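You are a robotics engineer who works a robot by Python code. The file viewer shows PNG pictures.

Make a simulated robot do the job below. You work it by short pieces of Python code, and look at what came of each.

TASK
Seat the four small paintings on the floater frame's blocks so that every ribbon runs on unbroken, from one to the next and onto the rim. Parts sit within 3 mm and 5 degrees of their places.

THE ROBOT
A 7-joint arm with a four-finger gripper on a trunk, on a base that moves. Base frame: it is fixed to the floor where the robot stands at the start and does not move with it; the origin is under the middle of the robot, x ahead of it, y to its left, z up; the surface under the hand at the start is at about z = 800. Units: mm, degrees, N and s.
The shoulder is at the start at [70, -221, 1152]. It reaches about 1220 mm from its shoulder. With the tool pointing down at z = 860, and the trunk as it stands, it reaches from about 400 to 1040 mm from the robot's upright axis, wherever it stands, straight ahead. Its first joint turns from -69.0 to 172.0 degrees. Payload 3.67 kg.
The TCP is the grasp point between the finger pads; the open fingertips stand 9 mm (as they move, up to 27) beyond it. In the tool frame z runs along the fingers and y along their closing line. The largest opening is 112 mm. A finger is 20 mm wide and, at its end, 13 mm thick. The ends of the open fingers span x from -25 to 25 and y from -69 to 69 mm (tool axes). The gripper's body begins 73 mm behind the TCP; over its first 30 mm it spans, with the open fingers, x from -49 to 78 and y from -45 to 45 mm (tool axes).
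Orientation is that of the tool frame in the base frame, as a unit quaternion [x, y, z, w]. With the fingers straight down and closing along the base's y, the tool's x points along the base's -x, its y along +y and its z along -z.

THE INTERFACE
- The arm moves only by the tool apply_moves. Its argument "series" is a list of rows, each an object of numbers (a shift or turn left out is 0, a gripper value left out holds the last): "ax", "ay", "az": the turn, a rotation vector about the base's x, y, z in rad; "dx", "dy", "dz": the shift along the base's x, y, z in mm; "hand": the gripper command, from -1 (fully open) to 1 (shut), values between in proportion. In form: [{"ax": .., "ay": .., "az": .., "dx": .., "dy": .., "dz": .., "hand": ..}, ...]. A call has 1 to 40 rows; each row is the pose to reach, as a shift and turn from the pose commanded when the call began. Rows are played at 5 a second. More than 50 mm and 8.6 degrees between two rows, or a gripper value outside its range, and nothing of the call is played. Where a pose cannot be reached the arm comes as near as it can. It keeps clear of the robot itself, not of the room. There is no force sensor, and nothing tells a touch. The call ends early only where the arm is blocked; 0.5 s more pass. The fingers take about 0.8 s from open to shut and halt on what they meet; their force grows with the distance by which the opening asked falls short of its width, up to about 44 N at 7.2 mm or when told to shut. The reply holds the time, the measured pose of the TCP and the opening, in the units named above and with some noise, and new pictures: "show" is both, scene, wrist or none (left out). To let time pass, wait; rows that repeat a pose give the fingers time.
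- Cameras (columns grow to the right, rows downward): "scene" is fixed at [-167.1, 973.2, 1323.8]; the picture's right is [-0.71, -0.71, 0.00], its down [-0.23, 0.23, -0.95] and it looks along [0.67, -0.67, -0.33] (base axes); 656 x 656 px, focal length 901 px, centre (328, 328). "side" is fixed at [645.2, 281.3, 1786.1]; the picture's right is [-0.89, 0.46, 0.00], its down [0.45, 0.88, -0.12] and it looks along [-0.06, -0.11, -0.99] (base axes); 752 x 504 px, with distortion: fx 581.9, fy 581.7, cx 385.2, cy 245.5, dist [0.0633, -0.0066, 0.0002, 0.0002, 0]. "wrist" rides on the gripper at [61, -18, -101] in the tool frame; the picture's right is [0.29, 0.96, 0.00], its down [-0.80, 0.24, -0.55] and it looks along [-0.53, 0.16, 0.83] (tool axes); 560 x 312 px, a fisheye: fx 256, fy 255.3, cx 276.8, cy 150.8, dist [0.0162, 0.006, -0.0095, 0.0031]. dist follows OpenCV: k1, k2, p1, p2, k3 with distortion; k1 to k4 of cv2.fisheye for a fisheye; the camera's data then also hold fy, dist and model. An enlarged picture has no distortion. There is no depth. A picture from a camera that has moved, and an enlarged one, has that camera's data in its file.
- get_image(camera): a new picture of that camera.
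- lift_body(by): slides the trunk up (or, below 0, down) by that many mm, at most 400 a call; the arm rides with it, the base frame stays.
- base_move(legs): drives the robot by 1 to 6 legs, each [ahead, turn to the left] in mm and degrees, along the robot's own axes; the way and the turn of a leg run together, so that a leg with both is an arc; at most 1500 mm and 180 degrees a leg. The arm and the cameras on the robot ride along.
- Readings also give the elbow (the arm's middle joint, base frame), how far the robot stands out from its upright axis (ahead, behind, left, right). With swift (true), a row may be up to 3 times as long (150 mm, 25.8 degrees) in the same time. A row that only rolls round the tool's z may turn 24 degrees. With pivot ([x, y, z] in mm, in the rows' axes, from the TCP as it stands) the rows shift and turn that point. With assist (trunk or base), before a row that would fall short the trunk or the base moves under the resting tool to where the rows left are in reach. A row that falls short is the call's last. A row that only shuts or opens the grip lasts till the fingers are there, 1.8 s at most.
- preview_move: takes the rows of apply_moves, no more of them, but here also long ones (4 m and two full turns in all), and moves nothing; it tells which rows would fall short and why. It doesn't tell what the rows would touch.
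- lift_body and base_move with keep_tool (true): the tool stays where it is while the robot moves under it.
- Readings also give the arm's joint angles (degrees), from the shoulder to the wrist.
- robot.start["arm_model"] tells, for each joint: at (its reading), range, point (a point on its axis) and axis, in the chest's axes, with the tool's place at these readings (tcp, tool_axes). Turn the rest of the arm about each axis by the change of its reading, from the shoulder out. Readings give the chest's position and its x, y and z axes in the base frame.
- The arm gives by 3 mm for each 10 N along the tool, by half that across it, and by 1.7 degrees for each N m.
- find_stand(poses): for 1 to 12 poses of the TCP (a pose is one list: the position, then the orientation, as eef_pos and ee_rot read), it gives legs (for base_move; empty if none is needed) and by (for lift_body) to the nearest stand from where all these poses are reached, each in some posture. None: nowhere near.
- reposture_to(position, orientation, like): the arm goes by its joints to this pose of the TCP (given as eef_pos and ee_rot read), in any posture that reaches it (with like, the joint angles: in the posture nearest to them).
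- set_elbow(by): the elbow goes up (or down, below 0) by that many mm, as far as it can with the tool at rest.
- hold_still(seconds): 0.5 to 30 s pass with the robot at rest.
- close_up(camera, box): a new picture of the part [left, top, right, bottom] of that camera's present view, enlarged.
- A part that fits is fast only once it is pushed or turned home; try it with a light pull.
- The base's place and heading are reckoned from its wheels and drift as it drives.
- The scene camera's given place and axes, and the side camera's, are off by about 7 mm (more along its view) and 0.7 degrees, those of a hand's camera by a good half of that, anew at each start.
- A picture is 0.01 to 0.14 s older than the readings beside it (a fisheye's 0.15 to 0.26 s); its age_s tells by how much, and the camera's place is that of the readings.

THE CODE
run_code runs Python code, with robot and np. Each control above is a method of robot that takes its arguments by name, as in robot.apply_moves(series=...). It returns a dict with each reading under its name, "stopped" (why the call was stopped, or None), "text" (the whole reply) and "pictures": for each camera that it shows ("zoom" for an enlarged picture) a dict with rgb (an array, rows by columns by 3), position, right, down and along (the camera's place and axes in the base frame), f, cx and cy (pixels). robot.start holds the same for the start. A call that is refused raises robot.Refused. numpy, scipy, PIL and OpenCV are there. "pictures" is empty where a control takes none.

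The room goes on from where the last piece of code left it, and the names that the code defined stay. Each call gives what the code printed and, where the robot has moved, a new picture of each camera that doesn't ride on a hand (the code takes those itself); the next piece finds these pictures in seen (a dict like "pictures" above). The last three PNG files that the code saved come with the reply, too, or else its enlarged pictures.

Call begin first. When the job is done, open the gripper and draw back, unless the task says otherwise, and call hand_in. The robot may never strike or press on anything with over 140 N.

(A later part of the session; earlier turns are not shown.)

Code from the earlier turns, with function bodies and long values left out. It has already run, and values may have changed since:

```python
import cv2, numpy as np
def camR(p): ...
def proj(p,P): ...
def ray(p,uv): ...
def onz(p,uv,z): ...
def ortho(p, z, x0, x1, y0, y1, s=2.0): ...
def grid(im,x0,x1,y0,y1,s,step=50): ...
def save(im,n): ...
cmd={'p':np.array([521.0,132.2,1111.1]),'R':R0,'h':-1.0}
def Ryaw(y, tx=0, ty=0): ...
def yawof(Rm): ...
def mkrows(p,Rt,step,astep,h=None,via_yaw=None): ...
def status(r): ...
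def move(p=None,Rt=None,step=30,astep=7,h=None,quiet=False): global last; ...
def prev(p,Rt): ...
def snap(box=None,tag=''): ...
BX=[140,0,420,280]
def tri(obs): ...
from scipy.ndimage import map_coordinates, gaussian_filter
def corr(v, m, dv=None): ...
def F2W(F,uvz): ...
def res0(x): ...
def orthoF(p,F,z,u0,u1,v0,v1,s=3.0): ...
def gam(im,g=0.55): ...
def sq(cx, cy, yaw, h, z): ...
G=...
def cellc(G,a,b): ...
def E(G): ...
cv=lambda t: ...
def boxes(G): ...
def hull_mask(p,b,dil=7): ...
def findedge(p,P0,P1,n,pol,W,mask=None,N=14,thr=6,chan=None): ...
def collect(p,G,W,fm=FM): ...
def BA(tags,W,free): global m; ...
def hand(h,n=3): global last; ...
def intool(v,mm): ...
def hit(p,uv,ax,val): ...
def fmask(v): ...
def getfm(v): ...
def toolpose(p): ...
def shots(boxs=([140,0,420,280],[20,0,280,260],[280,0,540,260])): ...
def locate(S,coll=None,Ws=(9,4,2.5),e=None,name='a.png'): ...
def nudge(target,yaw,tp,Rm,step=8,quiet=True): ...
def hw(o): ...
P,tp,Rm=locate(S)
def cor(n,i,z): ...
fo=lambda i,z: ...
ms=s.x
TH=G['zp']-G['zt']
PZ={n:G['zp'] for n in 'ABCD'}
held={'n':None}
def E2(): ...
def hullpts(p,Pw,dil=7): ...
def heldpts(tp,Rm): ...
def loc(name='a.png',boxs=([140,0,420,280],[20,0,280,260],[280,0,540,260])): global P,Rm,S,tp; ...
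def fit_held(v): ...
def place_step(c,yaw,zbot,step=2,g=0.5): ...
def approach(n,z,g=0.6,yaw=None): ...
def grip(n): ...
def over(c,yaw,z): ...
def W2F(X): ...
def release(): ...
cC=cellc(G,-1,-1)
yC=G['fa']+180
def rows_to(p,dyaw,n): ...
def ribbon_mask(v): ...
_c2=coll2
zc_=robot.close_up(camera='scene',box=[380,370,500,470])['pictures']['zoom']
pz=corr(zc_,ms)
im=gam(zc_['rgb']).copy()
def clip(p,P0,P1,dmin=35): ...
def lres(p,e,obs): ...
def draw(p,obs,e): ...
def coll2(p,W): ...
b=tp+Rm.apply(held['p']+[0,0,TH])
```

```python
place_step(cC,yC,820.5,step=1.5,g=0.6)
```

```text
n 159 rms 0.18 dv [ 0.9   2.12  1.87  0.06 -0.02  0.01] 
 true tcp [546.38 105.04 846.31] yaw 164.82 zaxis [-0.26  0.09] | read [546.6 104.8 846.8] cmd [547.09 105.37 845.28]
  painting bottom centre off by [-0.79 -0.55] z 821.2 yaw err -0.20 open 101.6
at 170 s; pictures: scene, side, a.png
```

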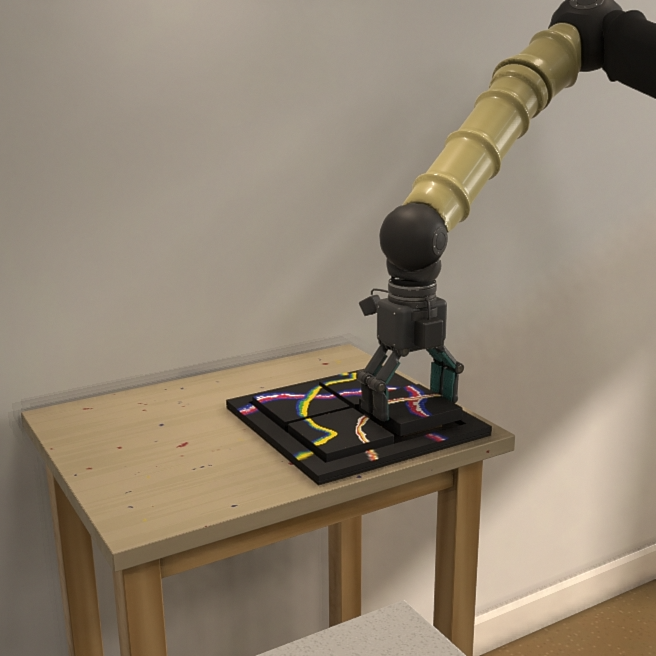

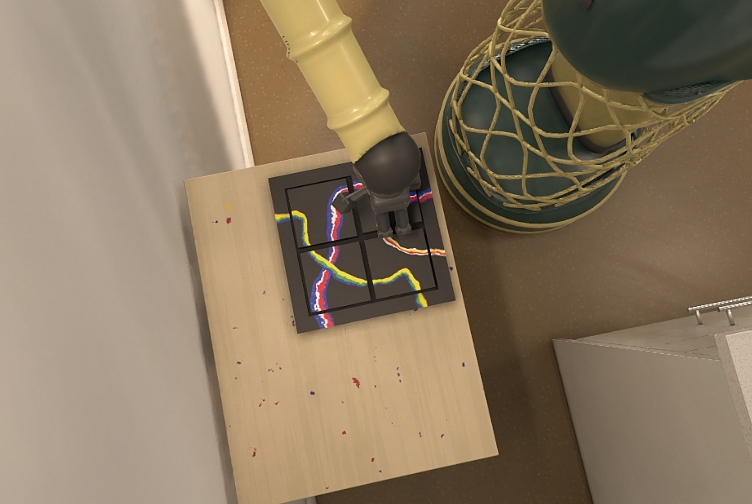

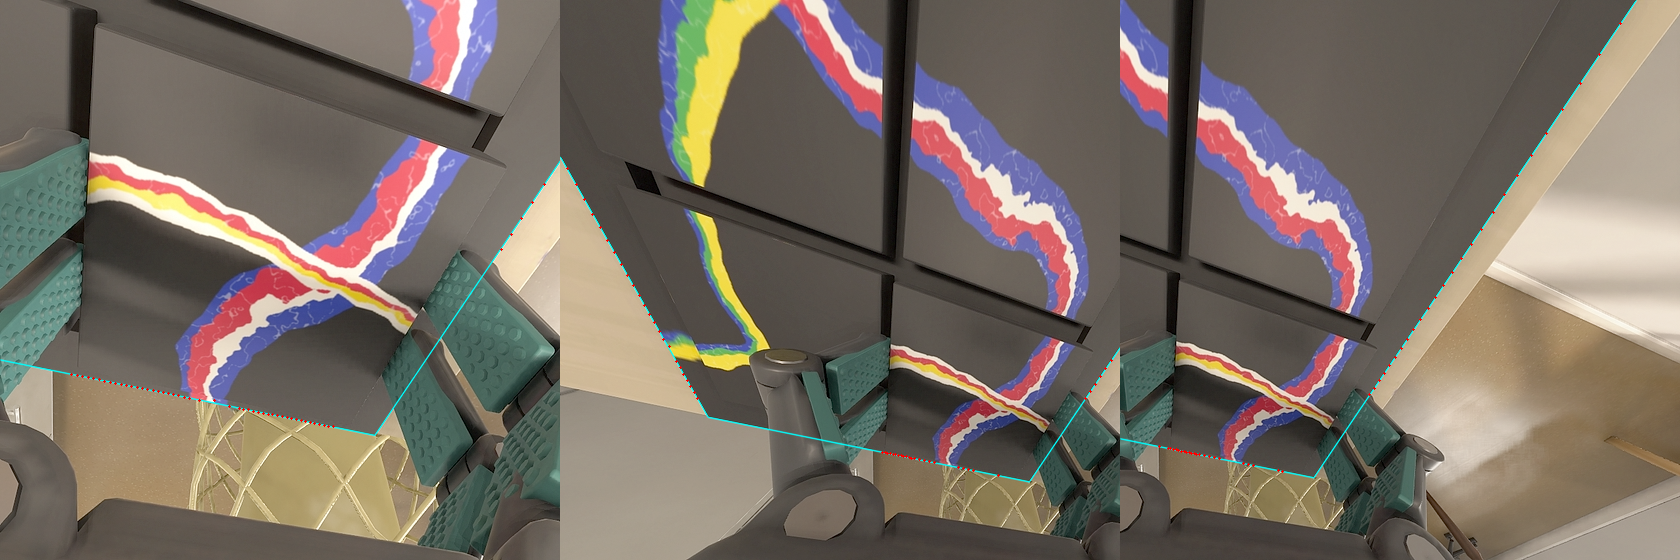

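```python
place_step(cC,yC,818,step=1.5); place_step(cC,yC,815,step=1.5); place_step(cC,yC,813.1,step=1)
save(gam(robot.close_up(camera='scene',box=[350,360,480,470])['pictures']['zoom']['rgb']),'b.png')
```

```text
n 208 rms 0.24 dv [0.62 0.88 0.77 0.01 0.03 0.05] 
 true tcp [546.95 105.5  841.8 ] yaw 164.81 zaxis [-0.24  0.09] | read [547.1 106.2 842.2] cmd [547.48 105.64 842.1 ]
  painting bottom centre off by [-0.21 -0.09] z 816.7 yaw err -0.21 open 101.6
n 207 rms 0.22 dv [-0.15  1.14  1.07 -0.   -0.    0.08] 
 true tcp [546.9  105.93 840.16] yaw 164.87 zaxis [-0.21  0.07] | read [548.4 105.6 839.8] cmd [547.59 105.69 840.44]
  painting bottom centre off by [-0.25  0.33] z 815.0 yaw err -0.14 open 101.6
n 209 rms 0.22 dv [-0.25  0.82  0.11  0.04 -0.07 -0.06] 
 true tcp [547.02 105.8  838.84] yaw 164.82 zaxis [-0.25  0.06] | read [549.  106.9 839.9] cmd [547.71 105.52 838.5 ]
  painting bottom centre off by [-0.14  0.19] z 813.7 yaw err -0.19 open 101.6
at 174 s; pictures: scene, side, a.png, b.png
```

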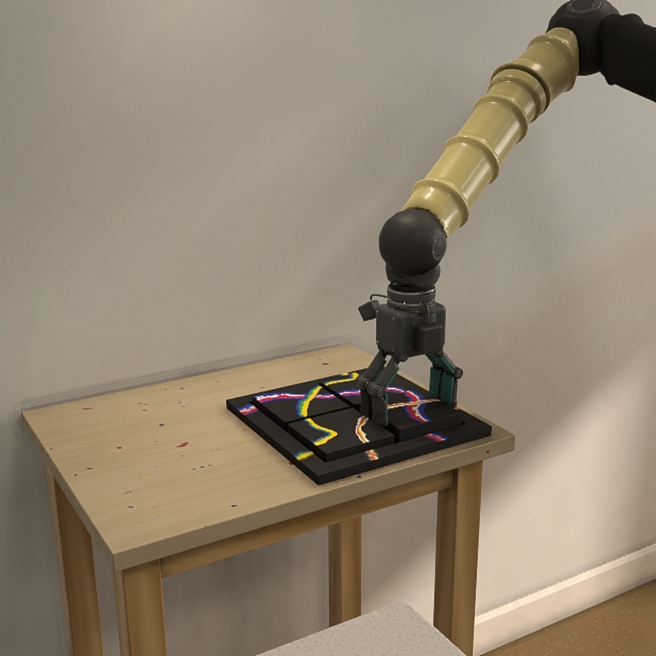

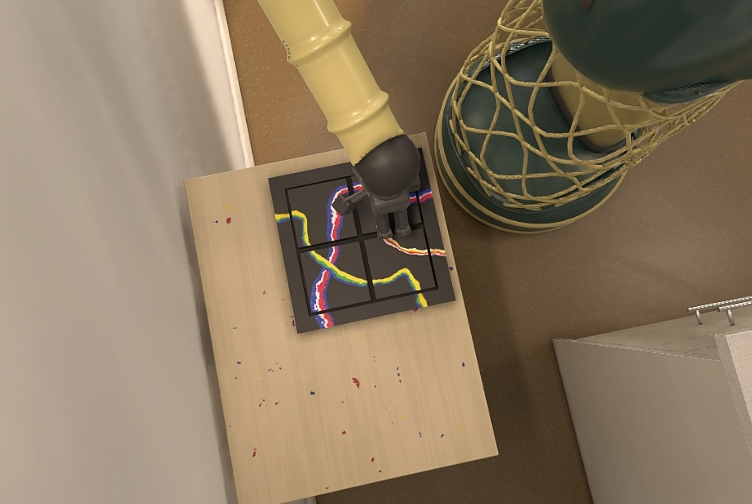

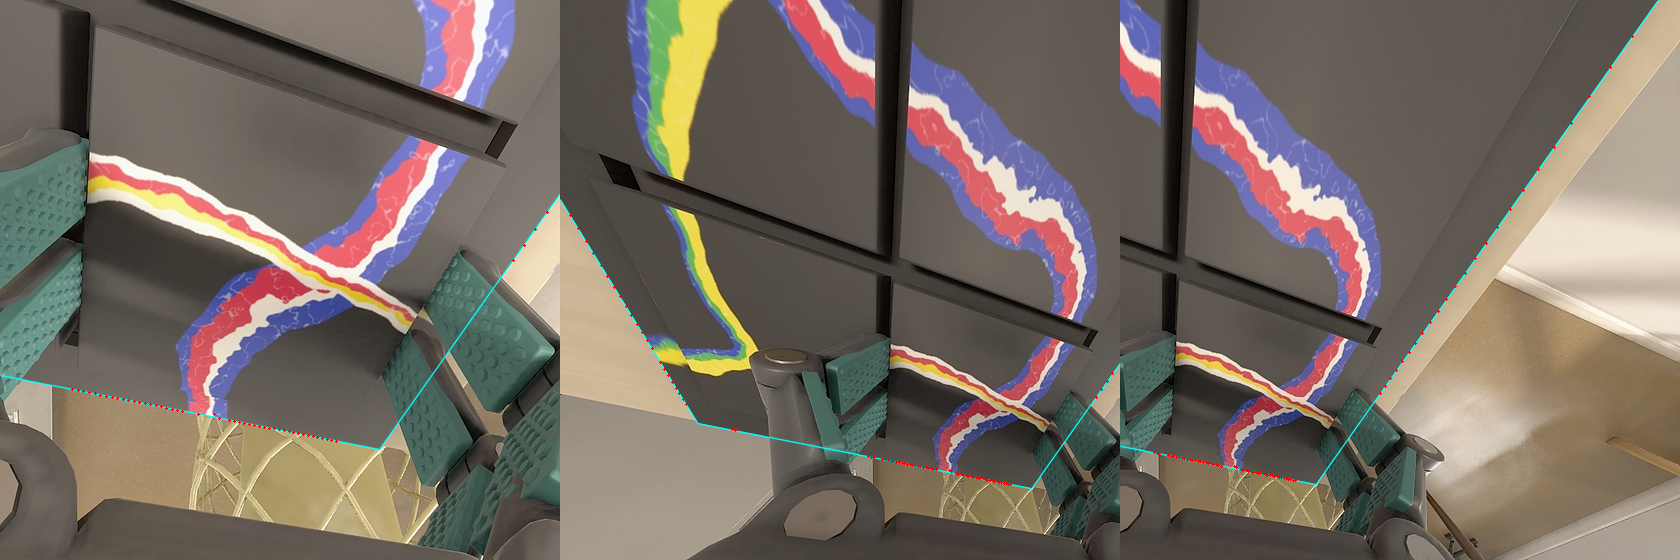

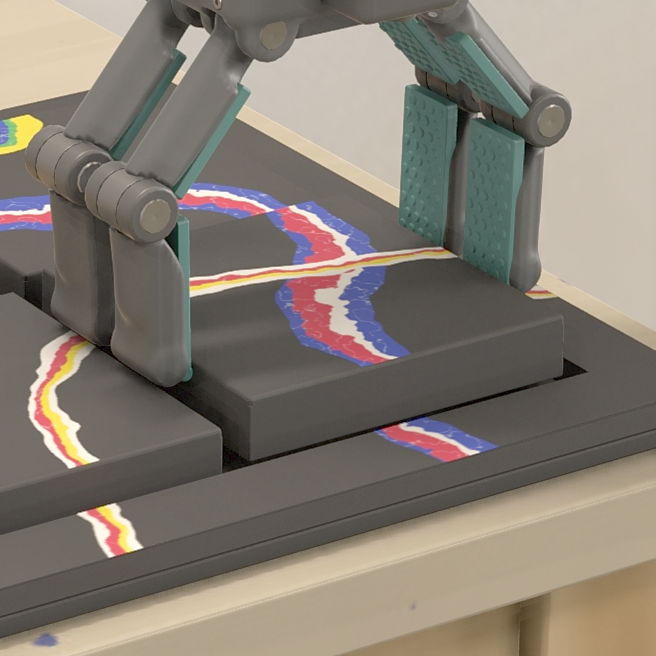

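```python
place_step(cC,yC,813.0,step=1)
release()
move(cmd['p']+[0,0,20],step=5,quiet=True); move(cmd['p']+[0,0,90],step=20)
move([640,110,1000],Ryaw(80,0,25))
S=shots([BX]); P,tp,Rm=locate(S,coll2,e=E2(),name=None); Pt=P[0]
Fv=[G['fx'],G['fy'],G['fa']]
def top(p,s=3.2):
    a=orthoF(p,Fv,G['zf']+TH,-145,145,-145,145,s); b=orthoF(p,Fv,G['zr'],-145,145,-145,145,s)
    n=a.shape[0]; k=int((145-107.5)*s); b[k:n-k,k:n-k]=a[k:n-k,k:n-k]; return gam(b,0.6)
save(top(Pt),'a.png')
zf_=robot.close_up(camera='scene',box=[215,335,505,505])['pictures']['zoom']; save(gam(zf_['rgb']),'b.png')
```

```text
n 207 rms 0.22 dv [-0.2   0.95  0.26 -0.01  0.02 -0.  ] 
 true tcp [546.9  106.03 837.84] yaw 165.34 zaxis [-0.23  0.15] | read [547.9 106.  837.3] cmd [547.78 105.43 837.8 ]
  painting bottom centre off by [-0.26  0.47] z 812.7 yaw err 0.32 open 101.6
112.1
t 179.1 pos [547.0, 107.5, 947.6] err [-0.78  2.07 -0.2 ] yaw 165.3 rerr [-0.   -0.    0.07] open 112.1 j [116.5, 16.0, 65.7, 117.9, -73.4, -64.8, -72.7] stop None
t 182.1 pos [640.3, 111.4, 1001.5] err [0.3 1.4 1.5] yaw 79.9 rerr [-0.11 -0.21 -0.01] open 112.1 j [126.5, -1.1, 53.4, 95.7, -53.1, -81.7, -6.8] stop None
n 131 rms 0.05 dv [ 0.19 -1.1  -0.37  0.   -0.06  0.07] 
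 true tcp [ 640.22  109.97 1000.86] yaw 79.91 zaxis [ -4.14 -23.86] | read [ 640.5  111.  1001.1] cmd [ 640.  110. 1000.]
at 183 s; pictures: scene, side, a.png, b.png
```

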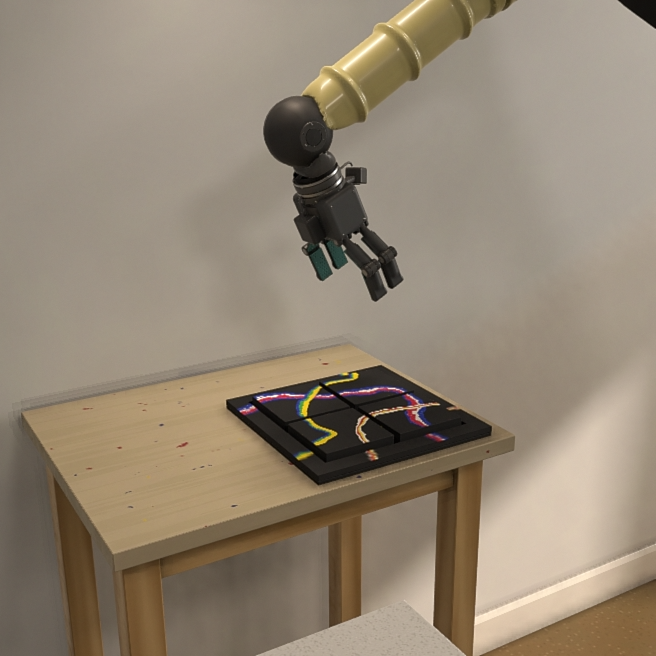

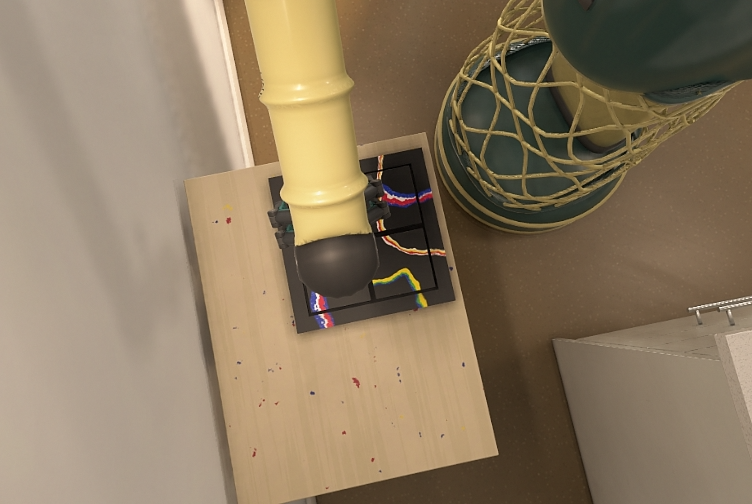

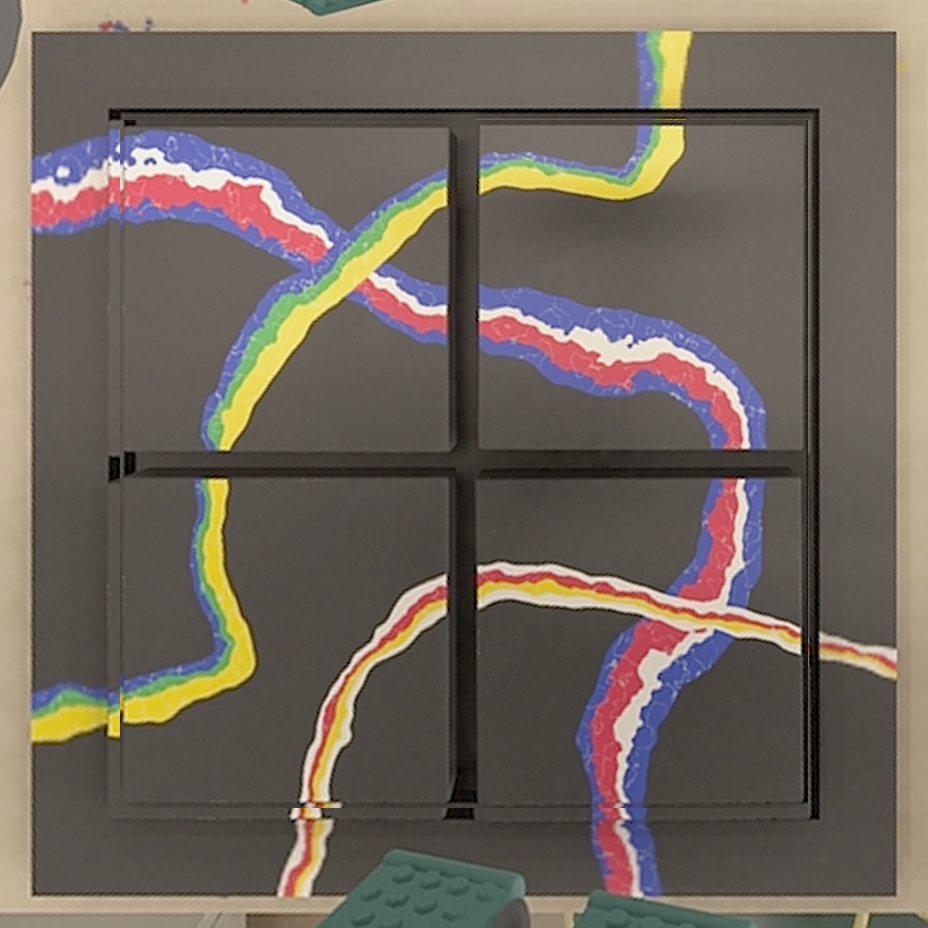

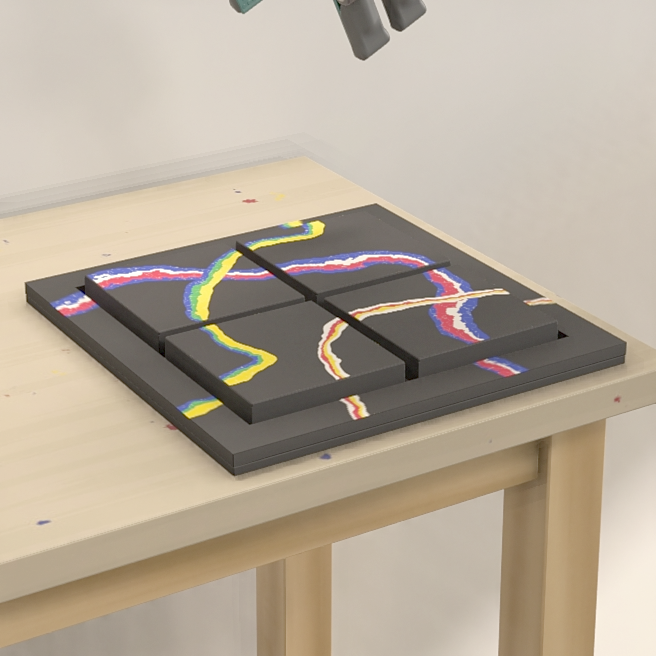

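```python
move([540,150,980],Ryaw(0))
S=shots([BX]); P,tp,Rm=locate(S,coll2,e=E2(),name=None); Pu=P[0]
def chroma(im):
    im=im.astype(float); s=im.sum(2,keepdims=True)+30; return np.dstack([im/s,gaussian_filter(im.mean(2),1)/400])
for n,(a,b) in dict(A=(-1,1),B=(1,-1),C=(-1,-1),D=(1,1)).items():
    u,v=a*G['pit'],b*G['pit']; out=[]
    for (du0,du1) in((-45,0),(0,45)):
        zs_=np.arange(821,832,0.2); sc=[]
        for zz_ in zs_:
            i1=chroma(orthoF(Pt,Fv,zz_,u+du0,u+du1,v-45,v+45,2)); i2=chroma(orthoF(Pu,Fv,zz_,u+du0,u+du1,v-45,v+45,2))
            i1-=i1.mean((0,1)); i2-=i2.mean((0,1)); sc.append((i1*i2).sum()/np.sqrt((i1**2).sum()*(i2**2).sum()))
        out.append((round(zs_[np.argmax(sc)],1),round(max(sc),2)))
    print(n,out,'seated would be',round(G['zf']+TH,1))
move([480,-60,1100],Ryaw(0))
r=robot.hold_still(seconds=2); print(r['opening'])
save(gam(robot.close_up(camera='side',box=[255,135,470,345])['pictures']['zoom']['rgb'],0.7),'a.png')
```

```text
t 185.4 pos [541.1, 150.4, 979.5] err [ 1.1  0.4 -0.5] yaw -0.2 rerr [ 0.23  0.   -0.23] open 112.1 j [142.3, -4.0, 45.5, 114.8, -37.4, -40.7, 70.5] stop None
n 140 rms 0.17 dv [ 0.29 -0.88  0.22 -0.02 -0.06  0.07] 
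 true tcp [540.31 150.62 980.42] yaw -0.07 zaxis [ 0.02 -0.03] | read [541.  150.6 979. ] cmd [540. 150. 980.]
A [(np.float64(825.8), np.float64(0.95)), (np.float64(825.8), np.float64(0.95))] seated would be 825.2
B [(np.float64(825.8), np.float64(0.99)), (np.float64(825.4), np.float64(0.92))] seated would be 825.2
C [(np.float64(825.8), np.float64(0.95)), (np.float64(825.8), np.float64(0.96))] seated would be 825.2
D [(np.float64(825.6), np.float64(0.98)), (np.float64(825.6), np.float64(0.99))] seated would be 825.2
t 188.1 pos [482.2, -59.9, 1099.1] err [ 2.2  0.1 -0.9] yaw 0.1 rerr [ 0.11 -0.11  0.11] open 112.1 j [159.2, 21.4, 38.9, 132.4, -39.1, -50.6, 60.9] stop None
112.1
at 190 s; pictures: scene, side, a.png
```

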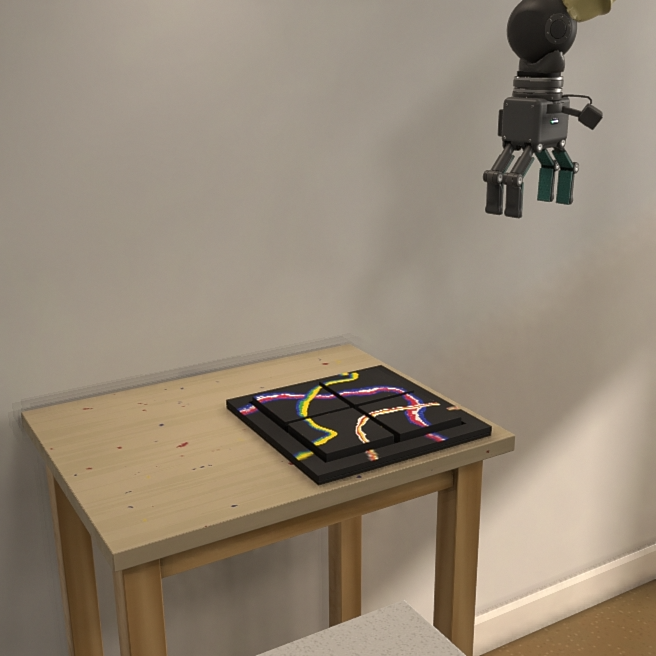

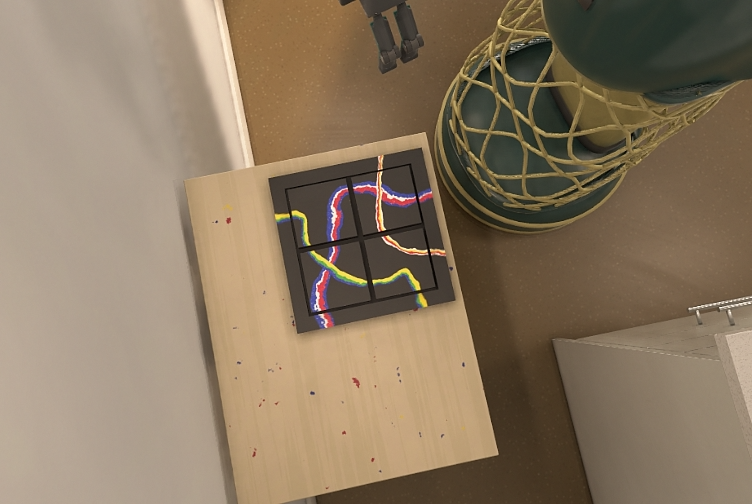

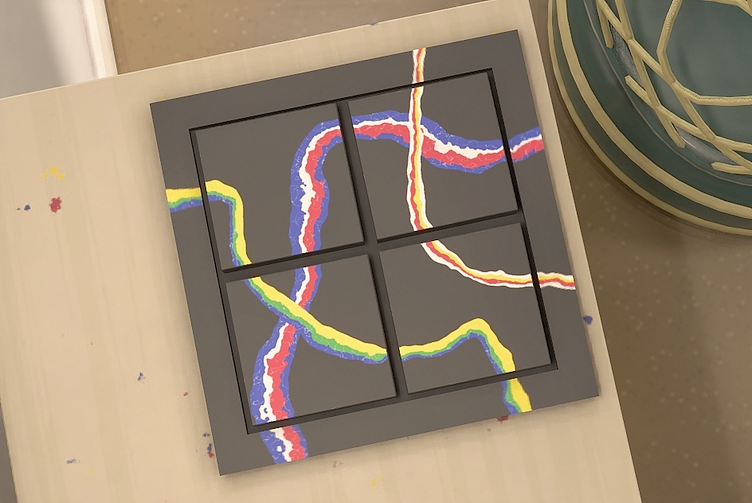

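Request:
hand_in()

```text
Handed in.
```

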